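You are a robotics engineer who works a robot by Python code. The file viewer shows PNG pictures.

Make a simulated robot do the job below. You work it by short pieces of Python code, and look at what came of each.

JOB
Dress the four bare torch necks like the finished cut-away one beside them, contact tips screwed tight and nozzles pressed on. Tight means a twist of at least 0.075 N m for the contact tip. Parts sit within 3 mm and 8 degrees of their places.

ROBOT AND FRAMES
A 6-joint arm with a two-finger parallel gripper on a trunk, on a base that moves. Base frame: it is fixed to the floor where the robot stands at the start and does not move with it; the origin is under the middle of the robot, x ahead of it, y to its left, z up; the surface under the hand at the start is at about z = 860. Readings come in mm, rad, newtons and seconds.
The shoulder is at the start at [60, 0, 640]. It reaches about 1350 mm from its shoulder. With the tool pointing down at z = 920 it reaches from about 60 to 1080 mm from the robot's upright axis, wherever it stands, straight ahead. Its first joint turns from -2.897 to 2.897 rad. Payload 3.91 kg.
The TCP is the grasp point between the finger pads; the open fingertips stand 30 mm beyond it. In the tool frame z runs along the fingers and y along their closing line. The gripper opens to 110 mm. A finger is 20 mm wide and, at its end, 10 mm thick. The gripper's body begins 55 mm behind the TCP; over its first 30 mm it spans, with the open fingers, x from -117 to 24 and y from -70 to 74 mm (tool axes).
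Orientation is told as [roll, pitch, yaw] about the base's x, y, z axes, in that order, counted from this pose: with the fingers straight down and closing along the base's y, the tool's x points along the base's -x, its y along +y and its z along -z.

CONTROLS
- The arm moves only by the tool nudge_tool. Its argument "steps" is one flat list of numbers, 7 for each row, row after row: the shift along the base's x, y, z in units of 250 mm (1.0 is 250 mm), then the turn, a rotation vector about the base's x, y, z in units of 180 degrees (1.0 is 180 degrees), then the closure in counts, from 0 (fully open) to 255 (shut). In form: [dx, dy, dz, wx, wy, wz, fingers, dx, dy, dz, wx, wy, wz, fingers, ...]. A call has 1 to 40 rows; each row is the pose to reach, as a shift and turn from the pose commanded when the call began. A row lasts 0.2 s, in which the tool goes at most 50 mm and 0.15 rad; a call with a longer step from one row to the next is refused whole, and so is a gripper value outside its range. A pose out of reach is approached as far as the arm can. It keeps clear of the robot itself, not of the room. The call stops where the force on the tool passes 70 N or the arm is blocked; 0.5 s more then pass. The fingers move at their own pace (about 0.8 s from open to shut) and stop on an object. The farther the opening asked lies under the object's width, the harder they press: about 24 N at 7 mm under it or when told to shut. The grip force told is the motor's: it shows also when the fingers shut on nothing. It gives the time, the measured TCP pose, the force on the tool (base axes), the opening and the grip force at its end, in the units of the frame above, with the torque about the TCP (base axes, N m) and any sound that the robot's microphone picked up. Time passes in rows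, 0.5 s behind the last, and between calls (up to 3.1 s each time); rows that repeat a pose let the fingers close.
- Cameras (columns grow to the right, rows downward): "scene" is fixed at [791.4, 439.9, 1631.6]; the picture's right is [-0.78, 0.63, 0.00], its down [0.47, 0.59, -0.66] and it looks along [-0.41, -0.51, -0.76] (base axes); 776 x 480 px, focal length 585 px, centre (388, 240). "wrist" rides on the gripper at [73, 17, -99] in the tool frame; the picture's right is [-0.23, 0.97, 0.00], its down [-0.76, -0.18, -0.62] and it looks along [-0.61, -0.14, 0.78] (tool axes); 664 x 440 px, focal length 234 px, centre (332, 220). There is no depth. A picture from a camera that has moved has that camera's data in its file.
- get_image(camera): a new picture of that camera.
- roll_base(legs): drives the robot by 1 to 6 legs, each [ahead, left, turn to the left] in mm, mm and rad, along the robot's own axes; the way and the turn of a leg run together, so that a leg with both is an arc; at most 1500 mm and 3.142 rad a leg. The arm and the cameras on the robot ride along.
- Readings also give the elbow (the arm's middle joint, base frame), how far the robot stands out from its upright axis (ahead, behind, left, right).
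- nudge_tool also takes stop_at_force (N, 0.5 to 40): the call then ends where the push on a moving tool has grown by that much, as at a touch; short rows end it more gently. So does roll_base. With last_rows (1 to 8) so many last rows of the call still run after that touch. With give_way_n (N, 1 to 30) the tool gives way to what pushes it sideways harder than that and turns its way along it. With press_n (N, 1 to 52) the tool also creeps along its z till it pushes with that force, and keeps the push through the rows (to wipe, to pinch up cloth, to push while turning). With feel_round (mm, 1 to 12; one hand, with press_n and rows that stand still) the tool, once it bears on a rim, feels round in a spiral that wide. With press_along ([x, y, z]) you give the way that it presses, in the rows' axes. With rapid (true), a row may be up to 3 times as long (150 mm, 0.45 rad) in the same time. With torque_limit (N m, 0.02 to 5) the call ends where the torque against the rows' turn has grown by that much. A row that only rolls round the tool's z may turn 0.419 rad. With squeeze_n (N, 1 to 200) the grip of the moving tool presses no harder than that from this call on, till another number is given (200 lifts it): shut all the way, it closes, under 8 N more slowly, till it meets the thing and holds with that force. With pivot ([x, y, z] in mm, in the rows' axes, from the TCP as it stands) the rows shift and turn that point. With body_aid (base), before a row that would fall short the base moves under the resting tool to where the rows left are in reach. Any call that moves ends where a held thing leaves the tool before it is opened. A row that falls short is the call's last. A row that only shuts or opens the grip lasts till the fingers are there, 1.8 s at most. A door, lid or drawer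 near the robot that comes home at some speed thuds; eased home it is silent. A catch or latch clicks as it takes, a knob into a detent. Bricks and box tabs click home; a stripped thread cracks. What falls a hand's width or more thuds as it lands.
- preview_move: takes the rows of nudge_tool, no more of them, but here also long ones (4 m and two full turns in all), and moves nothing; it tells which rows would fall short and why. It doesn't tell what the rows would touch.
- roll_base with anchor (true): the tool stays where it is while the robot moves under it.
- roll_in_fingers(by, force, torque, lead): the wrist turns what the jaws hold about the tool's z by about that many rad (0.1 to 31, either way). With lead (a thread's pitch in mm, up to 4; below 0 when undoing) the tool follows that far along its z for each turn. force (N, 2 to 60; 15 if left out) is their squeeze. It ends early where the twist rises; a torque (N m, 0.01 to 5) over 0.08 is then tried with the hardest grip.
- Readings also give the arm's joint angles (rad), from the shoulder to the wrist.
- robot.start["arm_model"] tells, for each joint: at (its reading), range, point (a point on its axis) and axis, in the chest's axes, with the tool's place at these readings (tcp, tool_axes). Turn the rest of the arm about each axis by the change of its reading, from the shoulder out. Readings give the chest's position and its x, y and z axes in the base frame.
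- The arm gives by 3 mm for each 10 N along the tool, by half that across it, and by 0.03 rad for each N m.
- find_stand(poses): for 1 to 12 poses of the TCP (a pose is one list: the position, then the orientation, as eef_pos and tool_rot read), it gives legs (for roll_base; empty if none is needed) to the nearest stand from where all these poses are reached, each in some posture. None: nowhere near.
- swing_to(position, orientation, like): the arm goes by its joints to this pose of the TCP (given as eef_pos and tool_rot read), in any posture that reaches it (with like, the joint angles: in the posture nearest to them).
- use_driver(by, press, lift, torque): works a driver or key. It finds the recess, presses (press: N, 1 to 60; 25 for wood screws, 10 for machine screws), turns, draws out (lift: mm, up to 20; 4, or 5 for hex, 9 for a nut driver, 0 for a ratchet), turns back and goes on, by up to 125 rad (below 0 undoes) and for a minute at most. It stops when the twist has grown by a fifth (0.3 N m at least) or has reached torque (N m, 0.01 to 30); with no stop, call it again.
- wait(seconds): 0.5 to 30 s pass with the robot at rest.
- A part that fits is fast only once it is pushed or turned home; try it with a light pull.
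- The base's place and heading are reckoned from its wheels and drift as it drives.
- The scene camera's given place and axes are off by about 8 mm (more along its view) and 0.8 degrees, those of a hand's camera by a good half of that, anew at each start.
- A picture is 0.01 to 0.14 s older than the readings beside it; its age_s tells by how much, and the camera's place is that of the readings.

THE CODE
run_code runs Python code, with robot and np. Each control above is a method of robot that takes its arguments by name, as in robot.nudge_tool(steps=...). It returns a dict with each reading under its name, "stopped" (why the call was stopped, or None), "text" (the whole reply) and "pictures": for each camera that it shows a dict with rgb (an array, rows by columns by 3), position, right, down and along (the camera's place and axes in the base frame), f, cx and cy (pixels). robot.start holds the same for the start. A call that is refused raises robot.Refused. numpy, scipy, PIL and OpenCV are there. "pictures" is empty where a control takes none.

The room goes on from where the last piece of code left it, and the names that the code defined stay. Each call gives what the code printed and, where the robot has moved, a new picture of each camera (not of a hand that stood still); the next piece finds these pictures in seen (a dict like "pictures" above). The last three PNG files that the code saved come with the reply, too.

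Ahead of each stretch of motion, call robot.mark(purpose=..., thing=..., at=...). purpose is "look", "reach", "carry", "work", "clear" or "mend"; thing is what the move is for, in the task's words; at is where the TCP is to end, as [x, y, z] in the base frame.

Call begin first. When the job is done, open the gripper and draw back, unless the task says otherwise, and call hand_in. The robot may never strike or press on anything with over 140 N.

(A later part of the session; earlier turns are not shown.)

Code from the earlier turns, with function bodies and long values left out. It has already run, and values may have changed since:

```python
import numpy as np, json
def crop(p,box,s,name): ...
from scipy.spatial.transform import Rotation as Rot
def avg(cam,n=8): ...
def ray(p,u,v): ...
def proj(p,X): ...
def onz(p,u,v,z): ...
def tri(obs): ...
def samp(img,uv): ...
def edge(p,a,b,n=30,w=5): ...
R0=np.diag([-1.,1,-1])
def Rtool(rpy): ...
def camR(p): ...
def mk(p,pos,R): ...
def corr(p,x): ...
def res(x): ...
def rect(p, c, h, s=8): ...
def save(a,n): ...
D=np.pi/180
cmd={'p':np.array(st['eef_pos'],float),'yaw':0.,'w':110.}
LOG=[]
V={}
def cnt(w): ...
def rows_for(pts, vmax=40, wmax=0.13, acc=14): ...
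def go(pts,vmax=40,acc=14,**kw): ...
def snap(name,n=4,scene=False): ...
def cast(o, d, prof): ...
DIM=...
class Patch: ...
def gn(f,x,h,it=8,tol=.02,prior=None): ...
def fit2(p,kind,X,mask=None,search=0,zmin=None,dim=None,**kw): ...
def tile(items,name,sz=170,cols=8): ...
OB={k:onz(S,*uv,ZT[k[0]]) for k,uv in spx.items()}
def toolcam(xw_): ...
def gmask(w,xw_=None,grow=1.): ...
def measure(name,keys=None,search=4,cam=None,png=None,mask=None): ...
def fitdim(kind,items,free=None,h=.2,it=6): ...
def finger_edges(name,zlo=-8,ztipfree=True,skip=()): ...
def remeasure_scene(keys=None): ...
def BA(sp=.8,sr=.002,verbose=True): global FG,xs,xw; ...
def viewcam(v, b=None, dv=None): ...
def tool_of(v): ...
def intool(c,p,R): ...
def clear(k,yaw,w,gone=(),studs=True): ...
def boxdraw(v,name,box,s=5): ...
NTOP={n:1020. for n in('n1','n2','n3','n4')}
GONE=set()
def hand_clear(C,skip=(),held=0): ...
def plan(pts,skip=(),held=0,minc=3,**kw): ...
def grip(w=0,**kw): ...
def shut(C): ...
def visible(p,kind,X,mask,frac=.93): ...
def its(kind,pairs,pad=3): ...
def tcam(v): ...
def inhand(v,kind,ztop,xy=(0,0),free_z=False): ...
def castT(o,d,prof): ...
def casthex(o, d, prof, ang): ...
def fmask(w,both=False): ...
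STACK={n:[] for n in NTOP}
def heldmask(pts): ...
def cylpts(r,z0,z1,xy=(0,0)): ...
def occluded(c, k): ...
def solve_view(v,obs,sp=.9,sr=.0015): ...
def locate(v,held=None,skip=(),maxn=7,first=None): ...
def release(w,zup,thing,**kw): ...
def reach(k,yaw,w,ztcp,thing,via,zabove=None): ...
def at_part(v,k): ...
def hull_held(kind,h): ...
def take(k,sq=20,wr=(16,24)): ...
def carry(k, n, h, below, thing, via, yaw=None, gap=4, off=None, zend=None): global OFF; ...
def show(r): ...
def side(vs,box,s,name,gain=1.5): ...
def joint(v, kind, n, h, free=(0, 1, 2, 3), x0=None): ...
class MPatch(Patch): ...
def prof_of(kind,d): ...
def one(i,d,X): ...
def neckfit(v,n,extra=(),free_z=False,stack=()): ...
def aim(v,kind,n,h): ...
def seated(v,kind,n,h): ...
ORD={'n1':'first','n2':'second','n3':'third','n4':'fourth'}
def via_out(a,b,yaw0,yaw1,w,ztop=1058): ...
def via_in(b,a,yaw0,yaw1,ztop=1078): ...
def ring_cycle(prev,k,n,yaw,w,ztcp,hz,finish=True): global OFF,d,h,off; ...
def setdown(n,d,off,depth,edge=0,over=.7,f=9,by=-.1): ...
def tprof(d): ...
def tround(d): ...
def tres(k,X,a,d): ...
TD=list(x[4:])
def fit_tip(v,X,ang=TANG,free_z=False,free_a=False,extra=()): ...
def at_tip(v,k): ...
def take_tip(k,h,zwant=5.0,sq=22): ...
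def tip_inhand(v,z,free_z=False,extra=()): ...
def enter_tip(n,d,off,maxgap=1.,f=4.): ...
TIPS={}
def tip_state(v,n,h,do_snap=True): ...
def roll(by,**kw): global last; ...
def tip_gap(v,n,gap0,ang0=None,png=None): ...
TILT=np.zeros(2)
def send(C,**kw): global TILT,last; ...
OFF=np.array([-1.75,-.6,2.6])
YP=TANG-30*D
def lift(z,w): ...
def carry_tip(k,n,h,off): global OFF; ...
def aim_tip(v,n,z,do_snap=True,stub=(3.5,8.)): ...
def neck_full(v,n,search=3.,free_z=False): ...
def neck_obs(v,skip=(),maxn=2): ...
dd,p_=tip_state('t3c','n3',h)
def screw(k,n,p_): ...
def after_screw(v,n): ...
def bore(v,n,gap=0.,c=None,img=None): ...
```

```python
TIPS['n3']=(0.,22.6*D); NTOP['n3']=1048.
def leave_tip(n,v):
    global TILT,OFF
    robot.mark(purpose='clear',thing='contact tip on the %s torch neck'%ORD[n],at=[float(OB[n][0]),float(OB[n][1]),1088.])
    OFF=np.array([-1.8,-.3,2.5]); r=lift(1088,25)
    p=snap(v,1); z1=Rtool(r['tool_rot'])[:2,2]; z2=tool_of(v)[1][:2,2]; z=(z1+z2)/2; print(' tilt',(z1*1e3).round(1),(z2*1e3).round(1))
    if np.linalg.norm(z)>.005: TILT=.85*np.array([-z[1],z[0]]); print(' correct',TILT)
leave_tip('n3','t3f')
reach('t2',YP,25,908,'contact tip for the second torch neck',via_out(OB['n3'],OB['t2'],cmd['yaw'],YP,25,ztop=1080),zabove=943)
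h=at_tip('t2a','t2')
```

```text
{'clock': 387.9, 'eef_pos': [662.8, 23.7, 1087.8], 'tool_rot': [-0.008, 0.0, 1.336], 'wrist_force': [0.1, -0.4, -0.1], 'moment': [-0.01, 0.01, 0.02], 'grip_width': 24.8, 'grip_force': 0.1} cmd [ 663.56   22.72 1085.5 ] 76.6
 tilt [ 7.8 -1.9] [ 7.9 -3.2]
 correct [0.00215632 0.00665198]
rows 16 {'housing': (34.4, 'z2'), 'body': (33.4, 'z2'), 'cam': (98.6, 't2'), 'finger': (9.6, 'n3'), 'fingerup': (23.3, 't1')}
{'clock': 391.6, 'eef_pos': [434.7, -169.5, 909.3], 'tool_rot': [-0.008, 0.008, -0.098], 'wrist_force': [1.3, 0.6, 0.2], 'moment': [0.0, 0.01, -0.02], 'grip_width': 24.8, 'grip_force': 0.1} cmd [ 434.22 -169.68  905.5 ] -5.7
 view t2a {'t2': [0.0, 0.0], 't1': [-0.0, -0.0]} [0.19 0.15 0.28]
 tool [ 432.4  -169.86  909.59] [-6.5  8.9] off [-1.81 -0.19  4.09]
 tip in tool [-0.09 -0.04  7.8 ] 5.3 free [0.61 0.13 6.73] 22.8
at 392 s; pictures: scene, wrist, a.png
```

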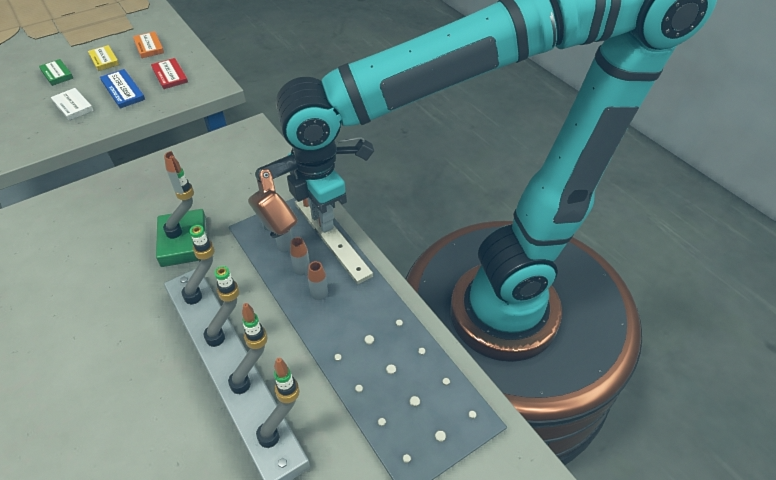

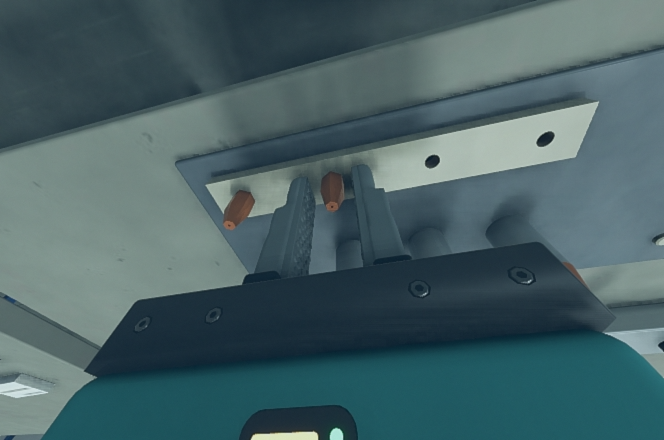

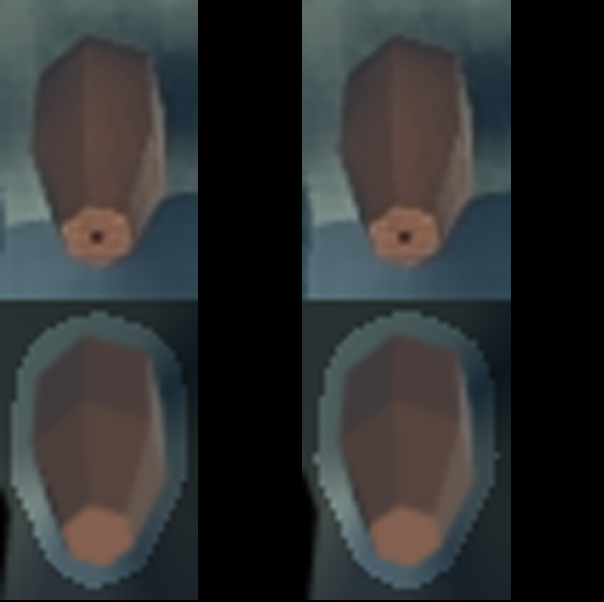

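```python
def take_tip(k,h,zwant=6.7):
    R=Rtool([0,0,cmd['yaw']]); s=np.array([(h[0]+.6)*.75,h[1]*.6,(h[2]-zwant)*.7]); q=cmd['p']+R@s
    if np.abs(s).max()<.3 and not TILT.any(): r=grip(0,squeeze_n=200)
    else:
        send([[*q,cmd['yaw'],19]]); r=grip(0,squeeze_n=200)
    assert 9<r['grip_width']<13.8 and r['grip_force']>5; GONE.add(k); return r
TILT=np.array([.0068,-.008])
take_tip('t2',np.array([.15,0,7.5]))
snap('t2g',5); c=viewcam('t2g'); obs={k:proj(c,fit_tip('t2g',OB[k])[0]) for k in('t2','t1')}; print(solve_view('t2g',obs)); p_,R_=tool_of('t2g'); h=R_.T@(OB['t2']-p_); print(h,R_[:2,2],p_-cmd['p'])
carry_tip('t2','n2',h,(-1.8,-.1,2.5))
h,d,off=aim_tip('t2b','n2',h[2])
print('n3 tip',bore('t2b','n3'))
```

```text
{'clock': 392.2, 'eef_pos': [433.3, -169.8, 908.0], 'tool_rot': [0.001, 0.004, -0.098], 'wrist_force': [-0.1, 0.3, 1.0], 'moment': [-0.02, -0.02, 0.01], 'grip_width': 19.1, 'grip_force': 0.0} cmd [ 433.66 -169.62  904.94] -5.7
{'clock': 392.8, 'eef_pos': [432.0, -168.5, 907.5], 'tool_rot': [-0.006, -0.002, -0.099], 'wrist_force': [0.2, -0.3, -1.0], 'moment': [-0.02, 0.0, -0.01], 'grip_width': 13.0, 'grip_force': 23.9} cmd [ 433.66 -169.62  904.94] -5.7
   >> mean force: [-0.13, 0.04, 0.07]
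({'t2': [0.1, 0.4], 't1': [-0.1, -0.4]}, array([0.23, 0.16, 0.31]))
[-0.56858987 -0.16131494  6.77970532] [-0.00184425 -0.00398104] [-1.77775257 -0.11244093  3.62413759]
rows 14 {'housing': (33.9, 'z3'), 'body': (33.0, 'z2'), 'cam': (112.2, 't1'), 'finger': (18.1, 'n2'), 'fingerup': (30.0, 't1'), 'held': (4.1, 'n2')}
{'clock': 396.1, 'eef_pos': [653.8, -64.6, 1068.7], 'tool_rot': [-0.006, -0.002, -0.099], 'wrist_force': [0.6, 0.1, 0.3], 'moment': [-0.01, 0.02, 0.03], 'grip_width': 13.0, 'grip_force': 24.0} cmd [ 654.78  -66.44 1065.57] -5.7
 view t2b {'n3': [-0.0, -0.0], 'n1': [-0.0, 0.0]} [0.13 0.17 0.16]
 tool [ 652.69  -65.87 1068.19] [-5.1 -0.6] off [-2.1   0.57  2.62]
 tip in hand [-0.3  -0.14  6.78] 6.8
 tip in hand [-0.34 -0.15  6.8 ] 6.7
  {'n3': [-0.0, -0.0], 'n1': [-0.0, 0.0], 'n2': [0.0, 0.0]} [0.12 0.13 0.16]
 neck [ 653.5   -66.64 1019.9 ] 9.0 neck top - hex bottom [  0.5   -0.37 -13.61] neck in tool [-0.85 -0.44 48.29] off [-2.1   0.57  2.62] tilt [ 0.1 -5.1]
n3 tip (np.float64(0.08), np.float64(0.15))
at 396 s; pictures: scene, wrist, a.png
```

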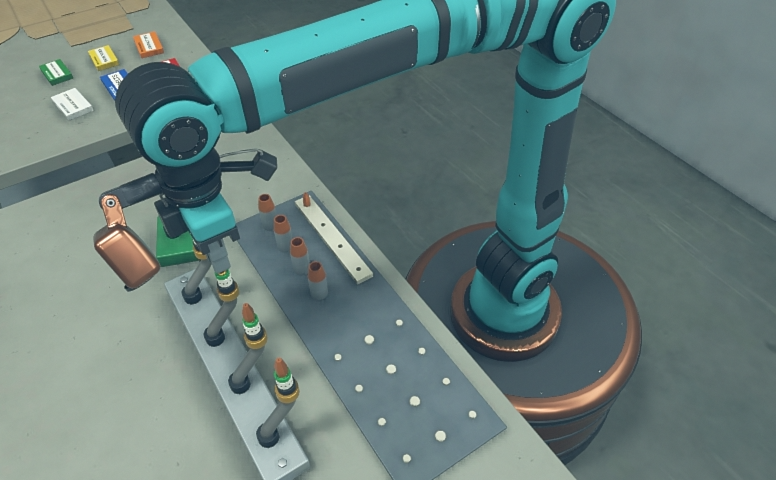

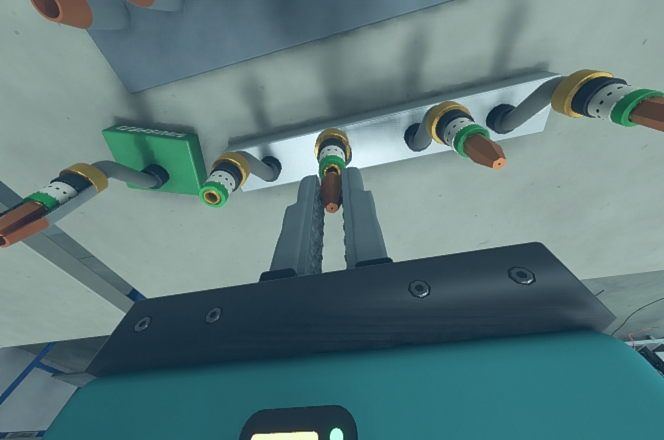

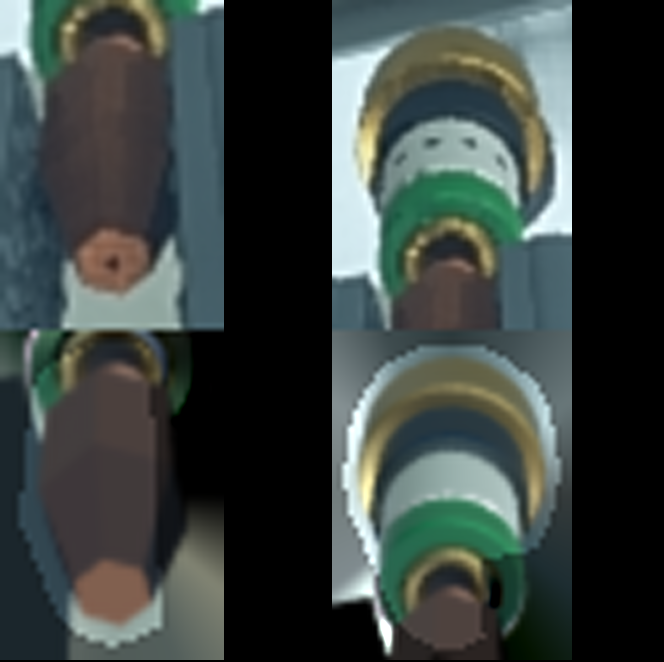

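```python
OSN={n:np.array([-1.85,.1]) for n in NTOP}
TILT=np.array([.0035,0]); d[1]-=.15
q,r=enter_tip('n2',d,off,maxgap=2.5)
dd,p_=tip_state('t2c','n2',h)
assert -6<dd[2]<-4.5 and np.abs(dd[:2]).max()<.6
r=screw('t2','n2',p_)
if 'twist' not in r['text']: r=roll(10,force=12,torque=.12,lead=1.25)
b=after_screw('t2d','n2'); print(bore('t2d','n2'))
```

```text
correct [ 0.4  -0.33]
{'clock': 398.4, 'eef_pos': [653.9, -66.1, 1059.6], 'tool_rot': [-0.006, -0.002, -0.099], 'wrist_force': [2.3, -0.3, 0.3], 'moment': [0.02, -0.01, 0.02], 'grip_width': 13.1, 'grip_force': 23.8} cmd [ 655.19  -66.78 1054.95] -5.7
   >> stopped in row 9: the force on the tool changed by as much as was asked; the commanded pose now lies on the row's line, as far along as the tool got
 view t2c {'n3': [-0.0, 0.0], 'n1': [-0.0, -0.1]} [0.12 0.16 0.15]
 tool [ 653.46  -66.64 1059.19] [-5.  -0.9] off [-1.73  0.13  4.24]
({'n3': [-0.0, 0.0], 'n1': [-0.1, -0.1], 'n2': [0.1, 0.0]}, array([0.11, 0.12, 0.14]))
 tip in hand [-0.39 -0.12  6.79] 6.7
 neck top - hex bottom [-0.29  0.35 -4.61] neck in tool [1.000e-02 2.000e-01 3.929e+01] tool [ 653.48  -66.61 1059.19] off [-1.7   0.17  4.24]
{'clock': 401.2, 'eef_pos': [653.8, -66.1, 1058.1], 'tool_rot': [0.001, 0.0, -2.616], 'wrist_force': [-1.5, -1.7, 3.4], 'moment': [0.01, 0.0, -0.01], 'grip_width': 13.1, 'grip_force': 24.0} cmd [ 655.19  -66.78 1056.79] -150.0
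clock: 464.8
eef_pos: [655.5, -65.0, 1056.0]
tool_rot: [0.006, -0.007, -2.609]
wrist_force: [0.1, 0.7, -0.6]
mean force: [-0.13, -0.21, -0.23]
moment: [-0.01, 0.02, 0.0]
grip_width: 22.3
grip_force: 0.0
joint angles: [0.106, 0.0, 0.0, 1.599, -0.009, 1.541, 2.503]
elbow: [106.1, -5.3, 1237.5]
robot x, y, heading: [2.2, 4.0, -0.003]
stands out: [752.0, 305.0, 305.0, 305.0]
chest position: [62.0, 0.4, 638.8]
chest axes: [[1.0, 0.0, -0.003], [0.0, 1.0, 0.0002], [0.003, -0.0002, 1.0]]
fingers rolled: 18.85
strokes: 7
{'mean force': [-0.13, -0.21, -0.23], 'fingers rolled': 18.85, 'strokes': 7}
clock: 501.3
eef_pos: [654.0, -66.3, 1055.3]
tool_rot: [0.002, 0.012, 1.205]
wrist_force: [0.3, -1.0, -0.3]
mean force: [-0.39, -0.14, 0.04]
moment: [-0.02, 0.02, 0.02]
grip_width: 22.5
grip_force: 0.1
joint angles: [0.106, 0.0, 0.0, 1.602, -0.01, 1.541, -1.312]
elbow: [106.1, -5.3, 1237.5]
robot x, y, heading: [2.2, 4.0, -0.003]
stands out: [715.0, 305.0, 305.0, 305.0]
chest position: [62.0, 0.4, 638.8]
chest axes: [[1.0, 0.0, -0.003], [0.0, 1.0, 0.0002], [0.003, -0.0002, 1.0]]
fingers rolled: 4.381
strokes: 5
stopped: the twist at the wrist rose to the torque asked for
{'mean force': [-0.39, -0.14, 0.04], 'fingers rolled': 4.381, 'strokes': 5}
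 view t2d {'z4': [0.1, 0.0], 'd1': [-0.2, 0.1], 'e1': [0.1, -0.0], 'd2': [0.0, 0.0], 'd5': [-0.1, -0.1]} [0.3  0.26 0.48]
 tool [ 652.85  -67.21 1054.4 ] [ 0.2 13.6] off [-2.33 -0.43 -2.39]
t2d gap 0.3 flats at 23.7 rel. jaws 44.6 neck in tool [-1.15 -0.25 34.76] tool [ 653.02  -67.19 1054.68] axis tilt [ -5.2 -13.2] 8.2
off [-2.17 -0.41  2.4 ] 1.2064340017213553 [0.002, 0.012, 1.205]
(np.float64(0.26), np.float64(0.02))
at 501 s; pictures: scene, wrist, a.png
```

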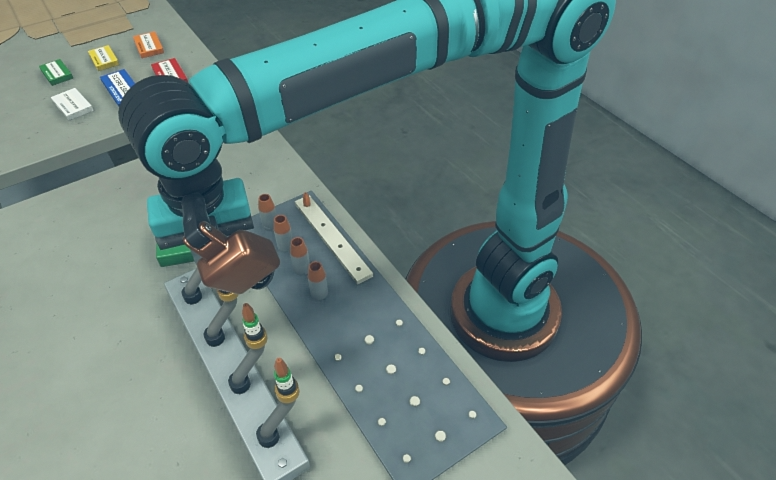

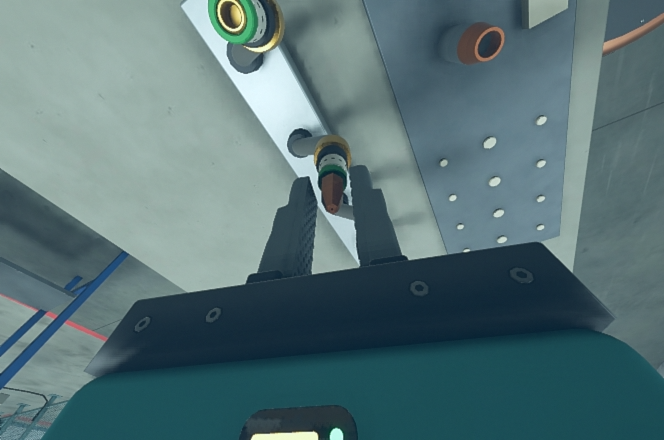

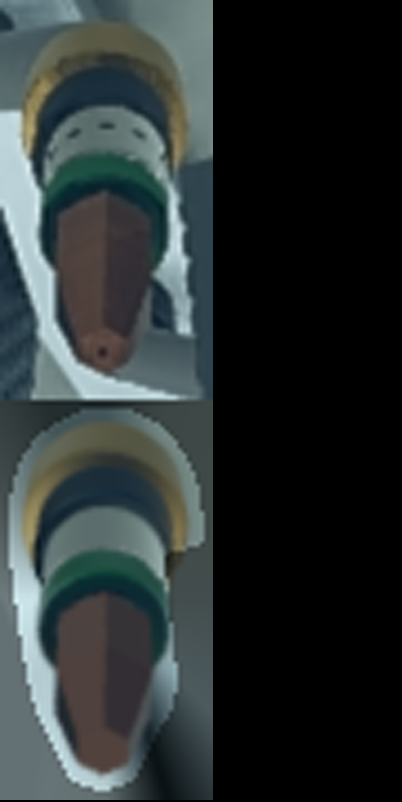

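```python
def send(C,**kw):
    global last,TILT
    C=np.asarray(C,float); steps=[]; n=len(C)
    for i,q in enumerate(C):
        rv=(Rot.from_rotvec([0,0,q[3]-cmd['yaw']])*Rot.from_rotvec([*(TILT*(i+1)/n),0])).as_rotvec() if TILT.any() else np.array([0,0,q[3]-cmd['yaw']])
        steps+=[*((q[:3]-cmd['p'])/250),*(rv/np.pi),cnt(q[4])]
    r=robot.nudge_tool(steps=[float(a) for a in steps],**kw); TILT=np.zeros(2)
    cmd['p']=C[-1,:3].copy();cmd['yaw']=C[-1,3];cmd['w']=C[-1,4]
    LOG.append((cmd['p'].copy(),cmd['yaw'],{k:v for k,v in r.items() if k!='pictures'}))
    last=r; show(r)
    if r['stopped'] and not ({'stop_at_force','press_n','torque_limit'}&set(kw)): raise RuntimeError('stopped: '+str(r['stopped']))
    return r
TIPS['n2']=(0.,23.7*D); NTOP['n2']=1048.
leave_tip('n2','t2f')
reach('t1',YP,25,907.7,'contact tip for the first torch neck',via_out(OB['n2'],OB['t1'],cmd['yaw'],YP,25,ztop=1080),zabove=943)
h=at_tip('t1a','t1'); print(tool_of('t1a')[1][:2,2])
```

```text
{'clock': 502.7, 'eef_pos': [654.5, -65.8, 1089.0], 'tool_rot': [0.003, 0.012, 1.205], 'wrist_force': [0.7, 0.8, -0.4], 'moment': [-0.02, 0.0, 0.03], 'grip_width': 24.6, 'grip_force': 0.1} cmd [ 655.19  -66.78 1085.5 ] 69.1
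 tilt [ -7.1 -10.1] [ -7.4 -11.5]
 correct [ 0.00917401 -0.00616011]
rows 16 {'housing': (34.1, 'z1'), 'body': (33.1, 'z1'), 'cam': (98.3, 't1'), 'finger': (9.5, 'n2'), 'fingerup': (29.4, 'n2')}
{'clock': 506.4, 'eef_pos': [427.9, -226.2, 908.0], 'tool_rot': [-0.001, 0.0, -0.094], 'wrist_force': [0.8, 0.0, 0.0], 'moment': [0.01, 0.01, 0.0], 'grip_width': 24.6, 'grip_force': 0.1} cmd [ 428.07 -229.36  905.2 ] -5.7
 view t1a {'t1': [-0.0, 0.0]} [0.5  0.21 0.73]
 tool [ 426.24 -227.64  908.61] [-1.8  0.4] off [-1.84  1.72  3.41]
 tip in tool [-0.22 -1.99  6.83] 4.9 free [-0.05 -1.94  6.51] 24.4
[-0.00060806 -0.00177874]
at 506 s; pictures: scene, wrist, a.png
```

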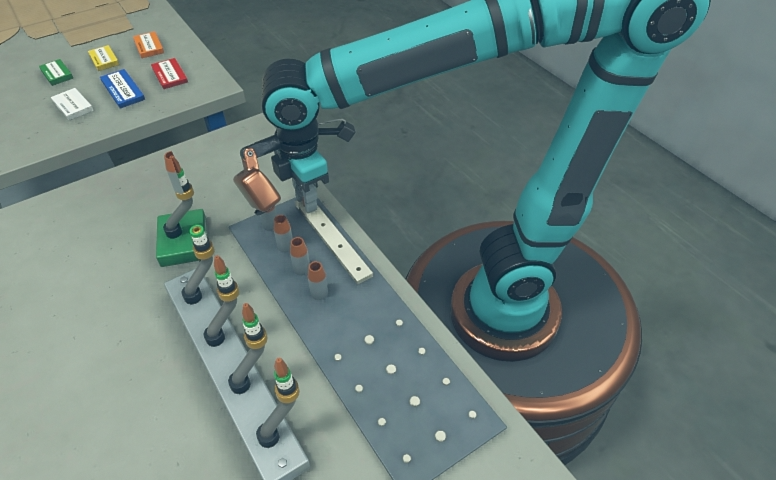

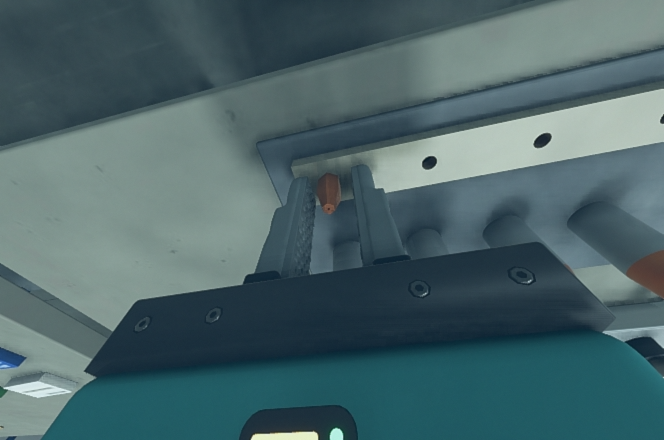

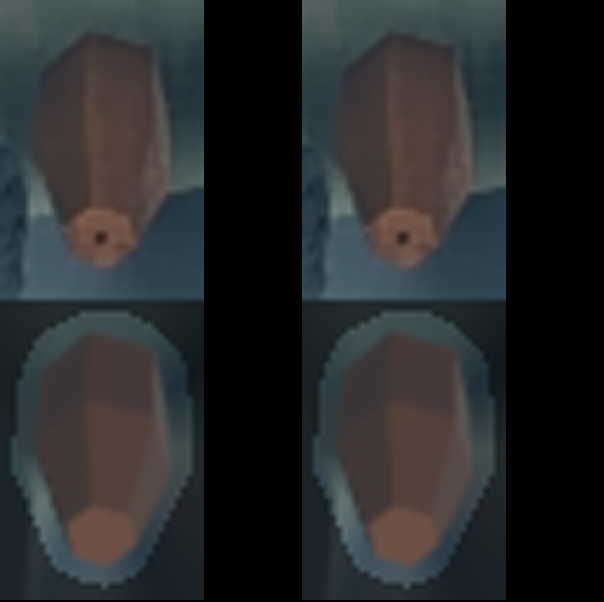

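```python
take_tip('t1',np.array([-.15,-2.4,6.7]))
snap('t1g',5); hz,_=tip_inhand('t1g',6.6,True); hf,_=tip_inhand('t1g',6.6); h=(hz+hf)/2
carry_tip('t1','n1',h,(-1.8,.4,2.6))
h,d,off=aim_tip('t1b','n1',h[2])
print('n2 tip',bore('t1b','n2'))
```

```text
{'clock': 507.2, 'eef_pos': [427.1, -229.4, 908.0], 'tool_rot': [-0.001, 0.0, -0.094], 'wrist_force': [0.6, 0.2, -0.7], 'moment': [-0.02, 0.01, -0.01], 'grip_width': 18.6, 'grip_force': 0.1} cmd [ 427.6  -230.76  905.2 ] -5.7
{'clock': 507.8, 'eef_pos': [427.2, -229.1, 907.8], 'tool_rot': [0.001, 0.002, -0.094], 'wrist_force': [1.1, 0.4, -0.7], 'moment': [0.03, 0.03, 0.02], 'grip_width': 13.0, 'grip_force': 24.0} cmd [ 427.6  -230.76  905.2 ] -5.7
   >> mean force: [0.02, 0.23, -0.15]
 tip in hand [-0.62  0.03  5.8 ] 5.2
 tip in hand [-1.16 -0.11  6.6 ] 5.2
rows 13 {'housing': (34.2, 'z1'), 'body': (33.4, 'z1'), 'cam': (117.7, 'n2'), 'finger': (17.5, 'n1'), 'fingerup': (37.5, 'n1'), 'held': (3.5, 'n1')}
{'clock': 510.9, 'eef_pos': [645.8, -157.0, 1066.7], 'tool_rot': [0.001, 0.0, -0.094], 'wrist_force': [-0.5, 0.0, -0.7], 'moment': [-0.06, -0.04, 0.0], 'grip_width': 12.9, 'grip_force': 24.2} cmd [ 645.57 -156.41 1064.89] -5.7
 view t1b {'n2': [-0.0, -0.1], 'n3': [0.0, 0.1]} [0.28 0.2  0.38]
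 tool [ 645.14 -156.95 1067.13] [-2.2  1.8] off [-0.43 -0.54  2.24]
 tip in hand [-0.81 -0.07  6.2 ] 7.1
 tip in hand [-1.09 -0.17  6.59] 7.1
  {'n2': [0.0, -0.1], 'n3': [0.0, 0.1], 'n1': [-0.0, -0.1]} [0.17 0.12 0.24]
 neck [ 644.66 -156.12 1019.9 ] 8.9 neck top - hex bottom [ -1.21   1.16 -12.97] neck in tool [ 0.36  0.93 47.25] off [-0.55 -0.57  2.26] tilt [-2.  -1.9]
n2 tip (np.float64(0.02), np.float64(0.31))
at 511 s; pictures: scene, wrist, a.png
```

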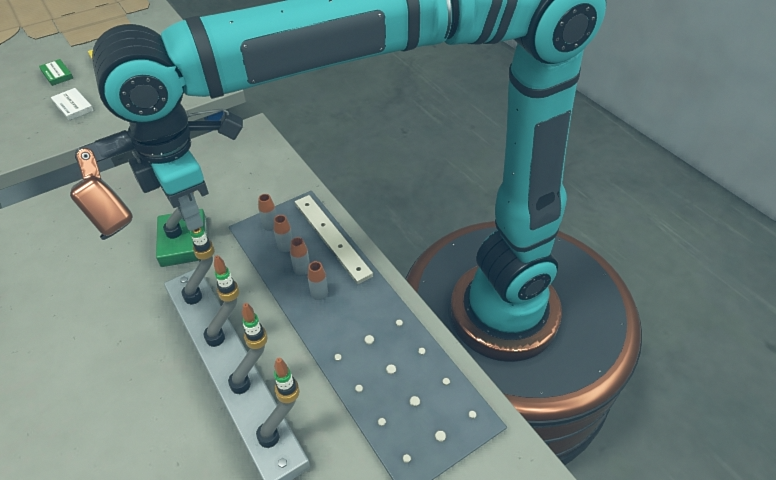

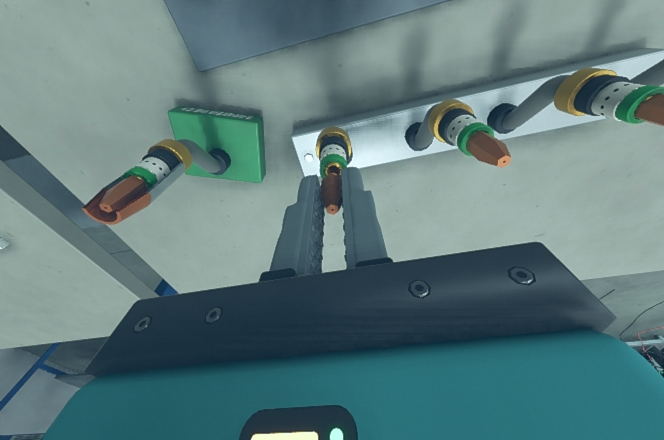

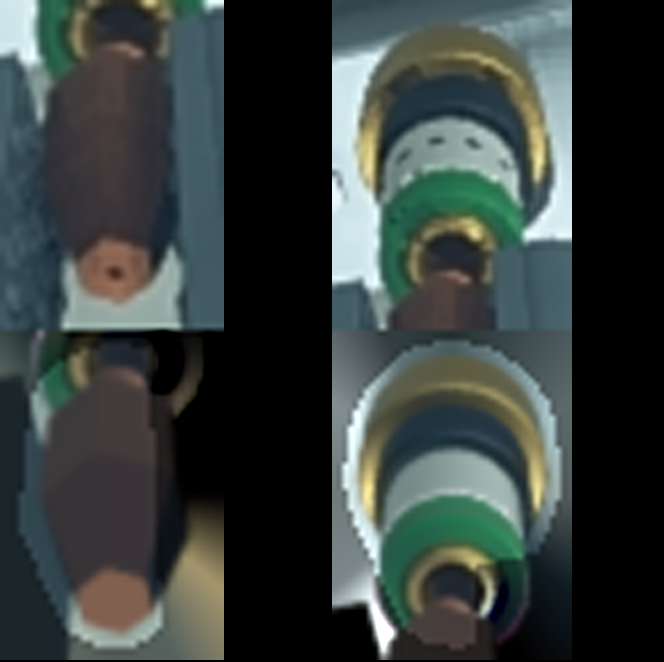

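```python
OSN['n1']=np.array([-1.5,.1])
q,r=enter_tip('n1',d,off,maxgap=2.5)
dd,p_=tip_state('t1c','n1',h)
assert -6<dd[2]<-4.4 and np.abs(dd[:2]).max()<.65
r=screw('t1','n1',p_)
if 'twist' not in r['text']: r=roll(10,force=12,torque=.12,lead=1.25)
b=after_screw('t1d','n1'); print(bore('t1d','n1'))
```

```text
correct [-0.83  0.89]
{'clock': 513.0, 'eef_pos': [644.3, -155.2, 1058.6], 'tool_rot': [0.001, 0.0, -0.094], 'wrist_force': [3.0, -2.0, 0.5], 'moment': [0.0, -0.01, 0.02], 'grip_width': 12.9, 'grip_force': 23.7} cmd [ 644.73 -155.53 1054.92] -5.7
   >> stopped in row 8: the force on the tool changed by as much as was asked; the commanded pose now lies on the row's line, as far along as the tool got
 view t1c {'n2': [-0.0, -0.0]} [0.52 0.43 0.83]
 tool [ 643.11 -155.64 1058.7 ] [-1.3  1.4] off [-1.63 -0.11  3.78]
({'n2': [0.0, -0.1], 'n1': [-0.0, 0.0]}, array([0.18, 0.12, 0.26]))
 tip in hand [-1.55 -0.04  6.39] 6.3
 neck top - hex bottom [ 0.81  0.13 -5.09] neck in tool [-1.76  0.1  39.37] tool [ 642.8  -155.93 1059.27] off [-1.93 -0.41  4.35]
Traceback (most recent call last):
  File "code72", line 5, in <module>
    assert -6<dd[2]<-4.4 and np.abs(dd[:2]).max()<.65
           ^^^^^^^^^^^^^^^^^^^^^^^^^^^^^^^^^^^^^^^^^^
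AssertionError
at 513 s; pictures: scene, wrist, a.png
```

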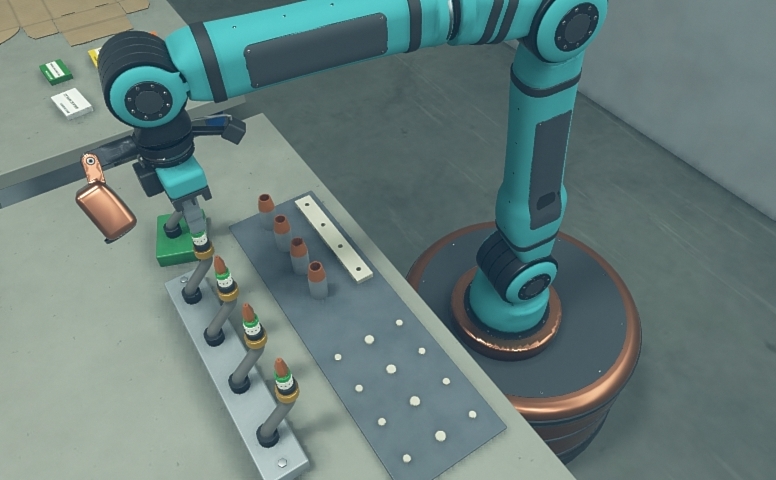

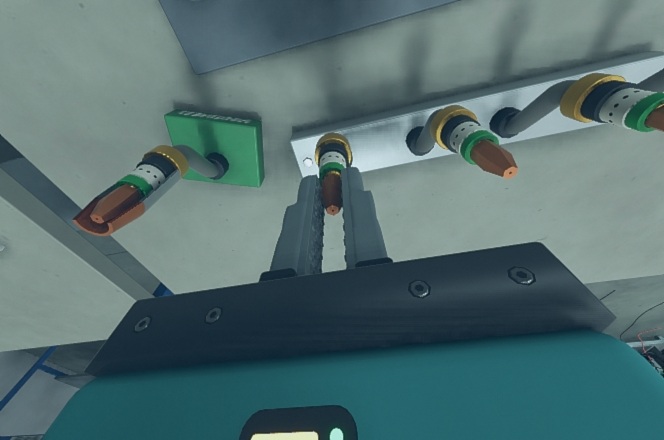

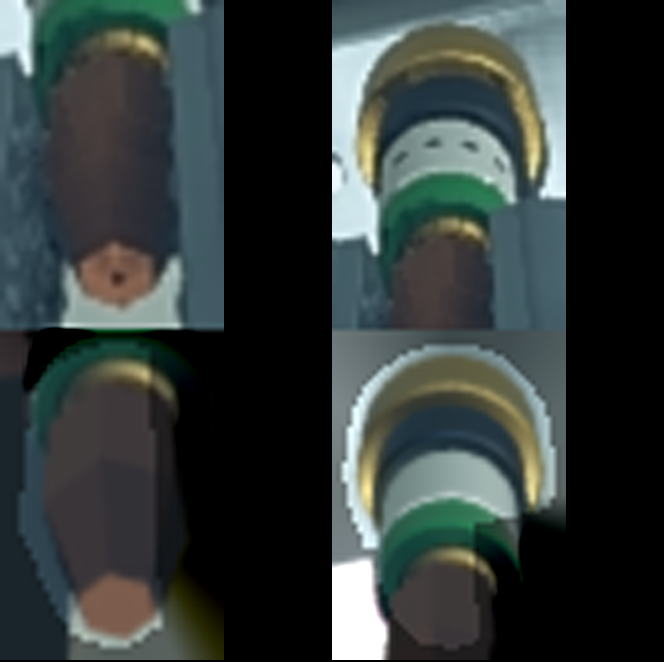

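```python
def tip_pose(v,n,z):
    p_,R_=tool_of(v); w=V[v]['r']['grip_width']; N=OB[n]; X=p_+R_@[-1,0,z]
    base=[(N,prof_of('n',DIM['n']),None,None)]+[(N+[0,0,dz],prof_of(k,DIM[k])[:-1],None,None) for k,dz in STACK[n]]
    pa=MPatch(viewcam(v),X,tround(TD),pad=3,mask=fmask(w)).fingers(w)
    def ob(y): return [(p_+R_@[y[0],y[1],z],tprof(TD),R_@Rot.from_rotvec([0,y[2]/28,0]).as_matrix()@R0,np.pi/2)]+base
    y,e=gn(lambda y:pa.res(ob(y),None),[-1,0,0],.2); print(v,'top',y[:2].round(2),'bottom x',round(y[0]+y[2],2),'lean deg',round(y[2]/28/D,2),'neck',(R_.T@(N-p_)).round(2),round(e,2))
tip_pose('t1b','n1',6.3); tip_pose('t1c','n1',6.3); tip_pose('t2c','n2',6.8); tip_pose('t3c','n3',6.7)
print(bore('t1c','n1',5),bore('t2c','n2',5),bore('t3c','n3',5))
side(['t1b','t1c','t2c'],(305,130,360,225),9,'a.png',1.6)
```

```text
t1b top [-0.86 -0.12] bottom x -0.96 lean deg -0.2 neck [ 0.37  0.94 47.25] 6.99
t1c top [-1.44 -0.1 ] bottom x -1.34 lean deg 0.22 neck [-1.91  0.06 39.37] 6.24
t2c top [-0.38 -0.14] bottom x -1.08 lean deg -1.43 neck [-3.000e-02  2.200e-01  3.929e+01] 6.49
t3c top [-0.33 -0.06] bottom x -1.43 lean deg -2.25 neck [-0.67 -0.12 39.9 ] 6.26
(np.float64(4.82), np.float64(0.16)) (np.float64(5.36), np.float64(0.28)) (np.float64(5.08), np.float64(0.08))
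at 513 s; pictures: a.png
```

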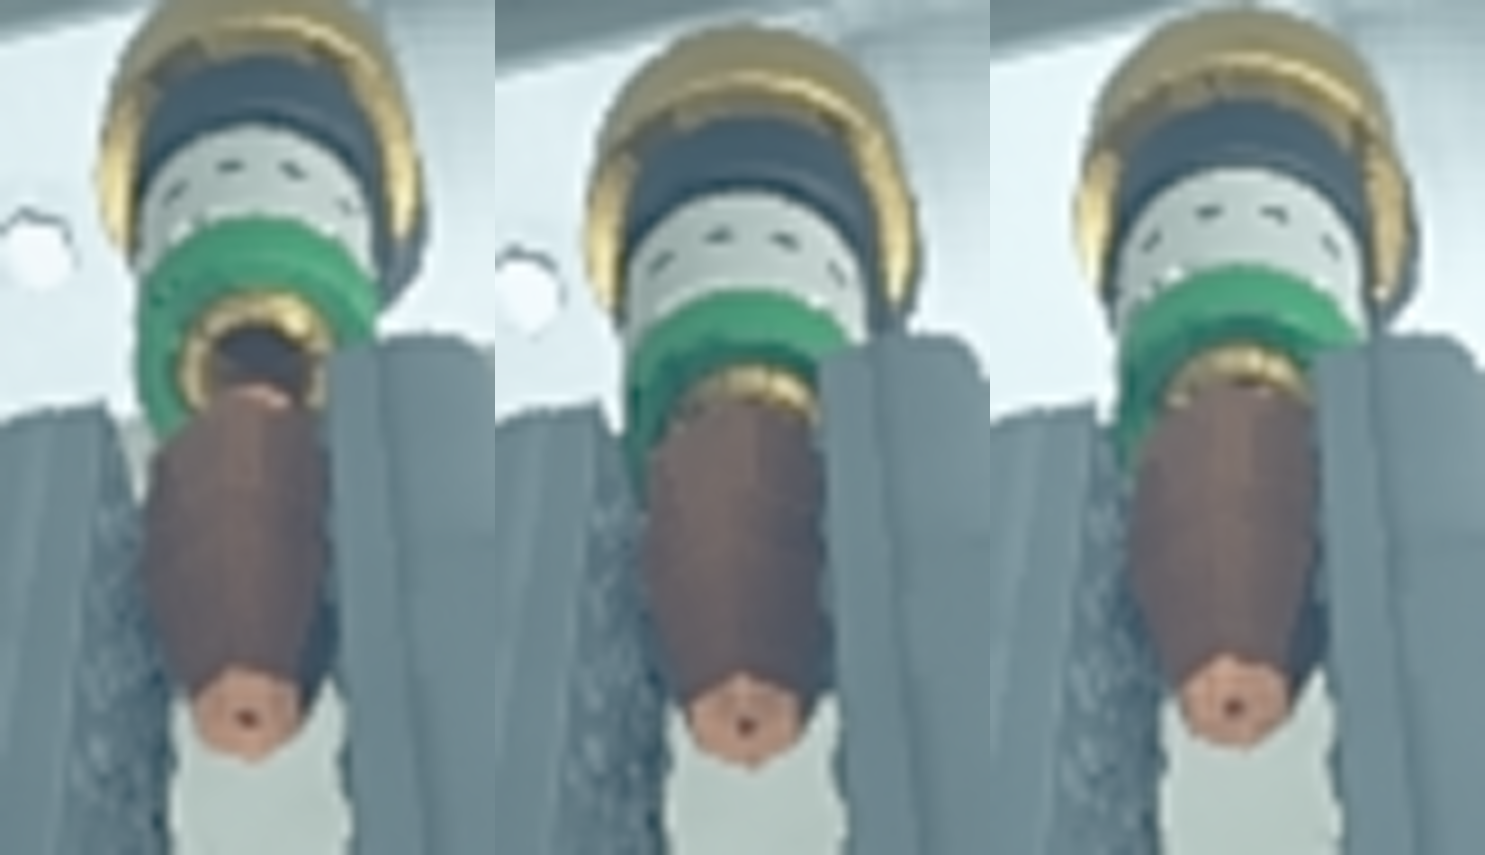

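```python
def screw(k,n,p_,shift=(0,0)):
    cmd['p'][2]=p_[2]-2.4
    robot.mark(purpose='work',thing='screw the contact tip into the %s torch neck'%ORD[n],at=[float(OB[n][0]),float(OB[n][1]),float(p_[2]-5.2)])
    q=cmd['p'].copy(); y0=cmd['yaw']; tot=y0+150*D
    s=np.cumsum([0,.4,.8,1,1,1,1,1,1,.8,.4]); s=s/s[-1]
    r=send([[*(q+np.r_[shift,0]*min(1,.4+1.5*a)),y0-a*tot,0] for a in s],press_n=4,torque_limit=.15)
    assert not r['stopped']
    return roll(31,force=12,torque=.12,lead=1.25)
r=screw('t1','n1',p_,(1.1,-.1))
if 'twist' not in r['text']: r=roll(10,force=12,torque=.12,lead=1.25)
b=after_screw('t1d','n1'); print(bore('t1d','n1'))
```

```text
{'clock': 515.9, 'eef_pos': [645.2, -155.6, 1059.3], 'tool_rot': [-0.001, 0.004, -2.611], 'wrist_force': [5.5, 0.1, 2.9], 'moment': [-0.04, -0.06, -0.01], 'grip_width': 12.9, 'grip_force': 24.5} cmd [ 645.83 -155.63 1056.87] -150.0
clock: 578.5
eef_pos: [645.6, -155.6, 1055.6]
tool_rot: [-0.007, 0.0, -2.786]
wrist_force: [-0.3, 0.0, -0.1]
mean force: [-0.2, 0.02, -0.06]
moment: [-0.02, 0.01, -0.01]
grip_width: 22.2
grip_force: 0.0
joint angles: [0.262, 0.014, 0.0, 1.583, 0.005, 1.545, 2.525]
elbow: [110.1, -11.5, 1231.3]
robot x, y, heading: [2.2, 4.0, -0.003]
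stands out: [746.0, 305.0, 305.0, 305.0]
chest position: [62.9, -0.4, 639.6]
chest axes: [[1.0, 0.0, -0.003], [0.0, 1.0, 0.0006], [0.003, -0.0006, 1.0]]
fingers rolled: 19.024
strokes: 7
{'mean force': [-0.2, 0.02, -0.06], 'fingers rolled': 19.024, 'strokes': 7}
clock: 608.0
eef_pos: [645.0, -156.4, 1055.7]
tool_rot: [-0.006, 0.01, -1.107]
wrist_force: [0.1, 0.3, 0.0]
mean force: [-0.29, 0.04, 0.01]
moment: [-0.02, -0.02, 0.01]
grip_width: 21.7
grip_force: 0.0
joint angles: [0.262, 0.017, 0.0, 1.583, 0.007, 1.552, 0.846]
elbow: [115.0, -11.8, 1233.8]
robot x, y, heading: [2.2, 4.0, -0.003]
stands out: [764.0, 305.0, 305.0, 305.0]
chest position: [63.0, -0.4, 639.6]
chest axes: [[1.0, 0.0, -0.003], [0.0, 1.0, 0.0006], [0.003, -0.0006, 1.0]]
fingers rolled: 3.822
strokes: 4
stopped: the twist at the wrist rose to the torque asked for
{'mean force': [-0.29, 0.04, 0.01], 'fingers rolled': 3.822, 'strokes': 4}
 view t1d {'z3': [-0.0, 0.0], 'z2': [0.1, -0.0], 'z1': [0.0, -0.0]} [0.33 0.27 0.49]
 tool [ 644.86 -155.47 1055.15] [-6.3 13.3] off [-0.97  0.16 -1.72]
t1d gap 0.04 flats at 0.4 rel. jaws 33.8 neck in tool [-1.02 -0.27 35.11] tool [ 644.83 -155.4  1055.02] axis tilt [-11.8   8.7] 7.4
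off [-1.    0.23  2.4 ] -1.1068310322230412 [-0.006, 0.01, -1.107]
(np.float64(0.12), np.float64(0.1))
at 608 s; pictures: scene, wrist, a.png
```

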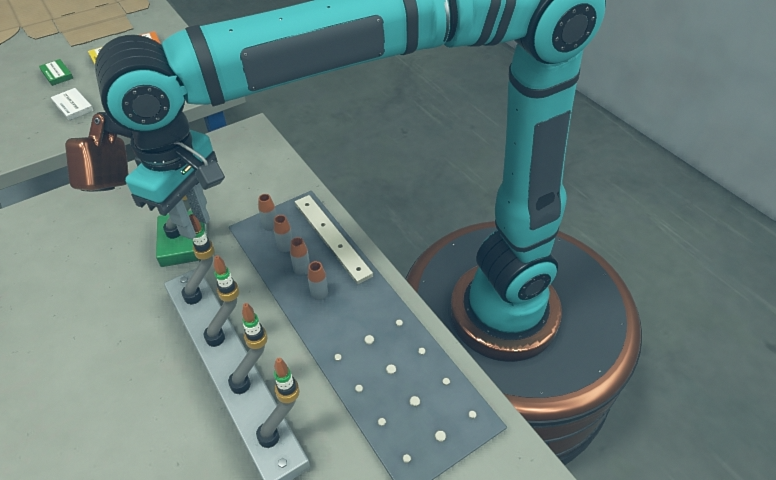

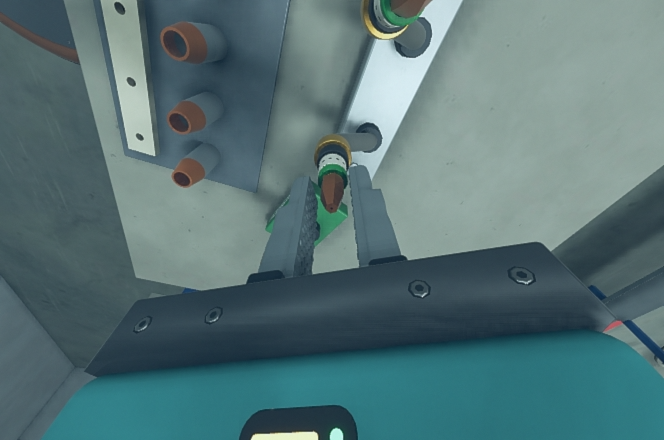

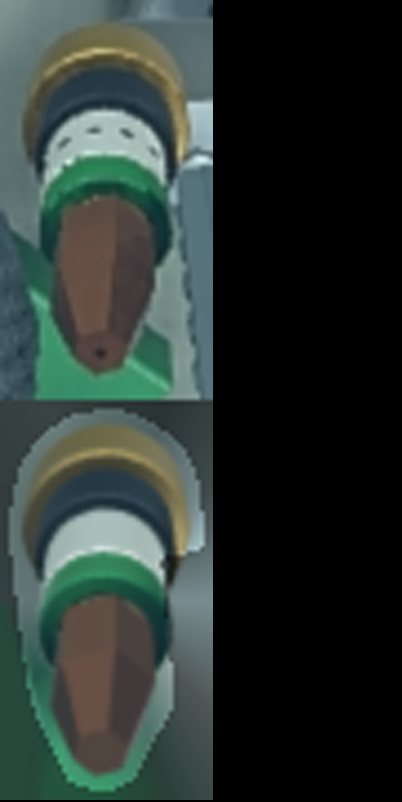

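```python
robot.mark(purpose='work',thing='check that the contact tip on the first torch neck is tight',at=[644.7,-156.1,1055.])
r=roll(1.0,force=24,torque=.12,lead=1.25)
b=after_screw('t1e','n1'); print(bore('t1e','n1'))
```

```text
clock: 617.6
eef_pos: [645.1, -156.6, 1055.6]
tool_rot: [-0.004, 0.01, -1.103]
wrist_force: [0.1, -0.6, 0.3]
mean force: [-0.21, -0.02, 0.16]
moment: [-0.02, -0.05, 0.02]
grip_width: 20.0
grip_force: 0.1
joint angles: [0.262, 0.016, 0.0, 1.583, 0.005, 1.548, 0.84]
elbow: [114.3, -14.9, 1234.1]
robot x, y, heading: [2.2, 4.0, -0.003]
stands out: [765.0, 305.0, 305.0, 305.0]
chest position: [63.0, -0.4, 639.6]
chest axes: [[1.0, 0.0, -0.003], [0.0, 1.0, 0.0006], [0.003, -0.0006, 1.0]]
fingers rolled: 0.0
strokes: 2
stopped: the twist at the wrist rose to the torque asked for
{'mean force': [-0.21, -0.02, 0.16], 'fingers rolled': 0.0, 'strokes': 2}
 view t1e {'z3': [0.0, 0.0], 'z2': [0.0, -0.0], 'z1': [0.0, 0.0]} [0.32 0.27 0.47]
 tool [ 645.09 -155.84 1055.  ] [-4.7 12.3] off [-0.75 -0.21  2.39]
t1e gap -0.26 flats at 0.3 rel. jaws 33.4 neck in tool [-0.75 -0.34 34.82] tool [ 645.   -155.69 1054.72] axis tilt [-10.1   8.1] 7.1
off [-0.83 -0.07  2.4 ] -1.1018051596873448 [-0.004, 0.01, -1.103]
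(np.float64(-0.02), np.float64(0.11))
at 618 s; pictures: scene, wrist, a.png
```

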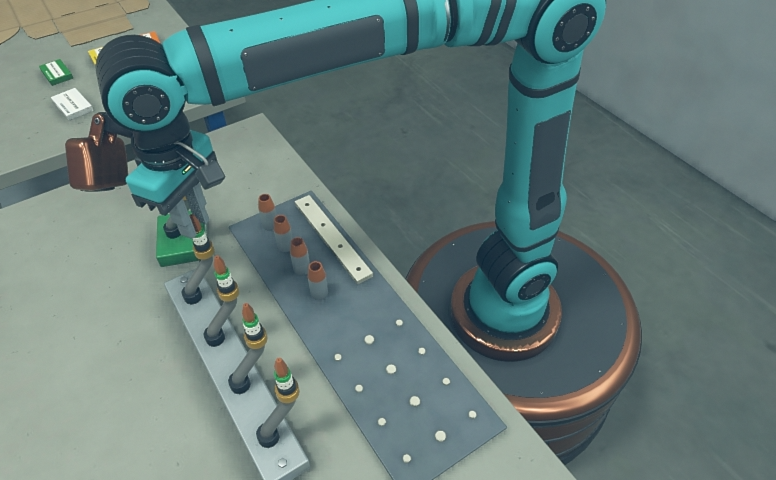

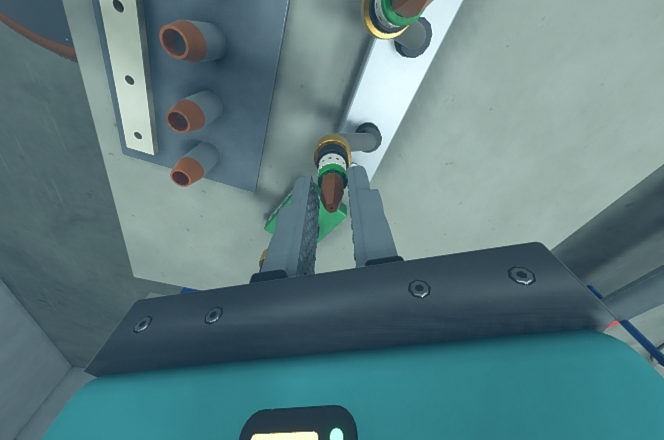

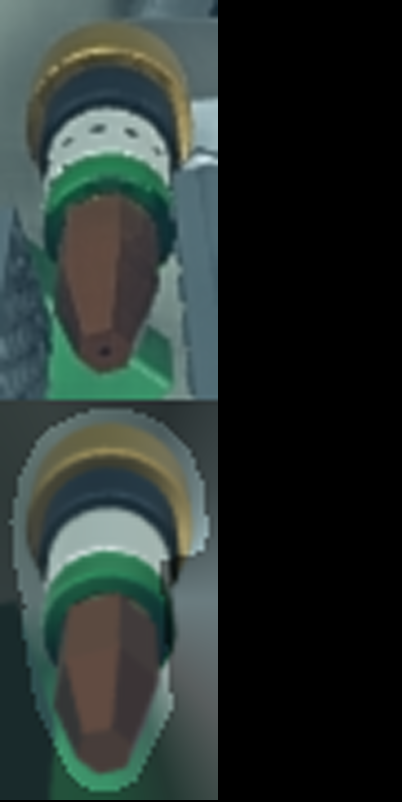

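```python
TIPS['n1']=(0.,0.3*D); NTOP['n1']=1048.
crop(V['t1c'],(60,120,220,250),8,'a.png')
crop(V['t1b'],(60,120,220,250),8,'b.png')
crop(V['t4f'],(15,290,125,390),9,'c.png')
```

```text
at 618 s; pictures: a.png, b.png, c.png
```

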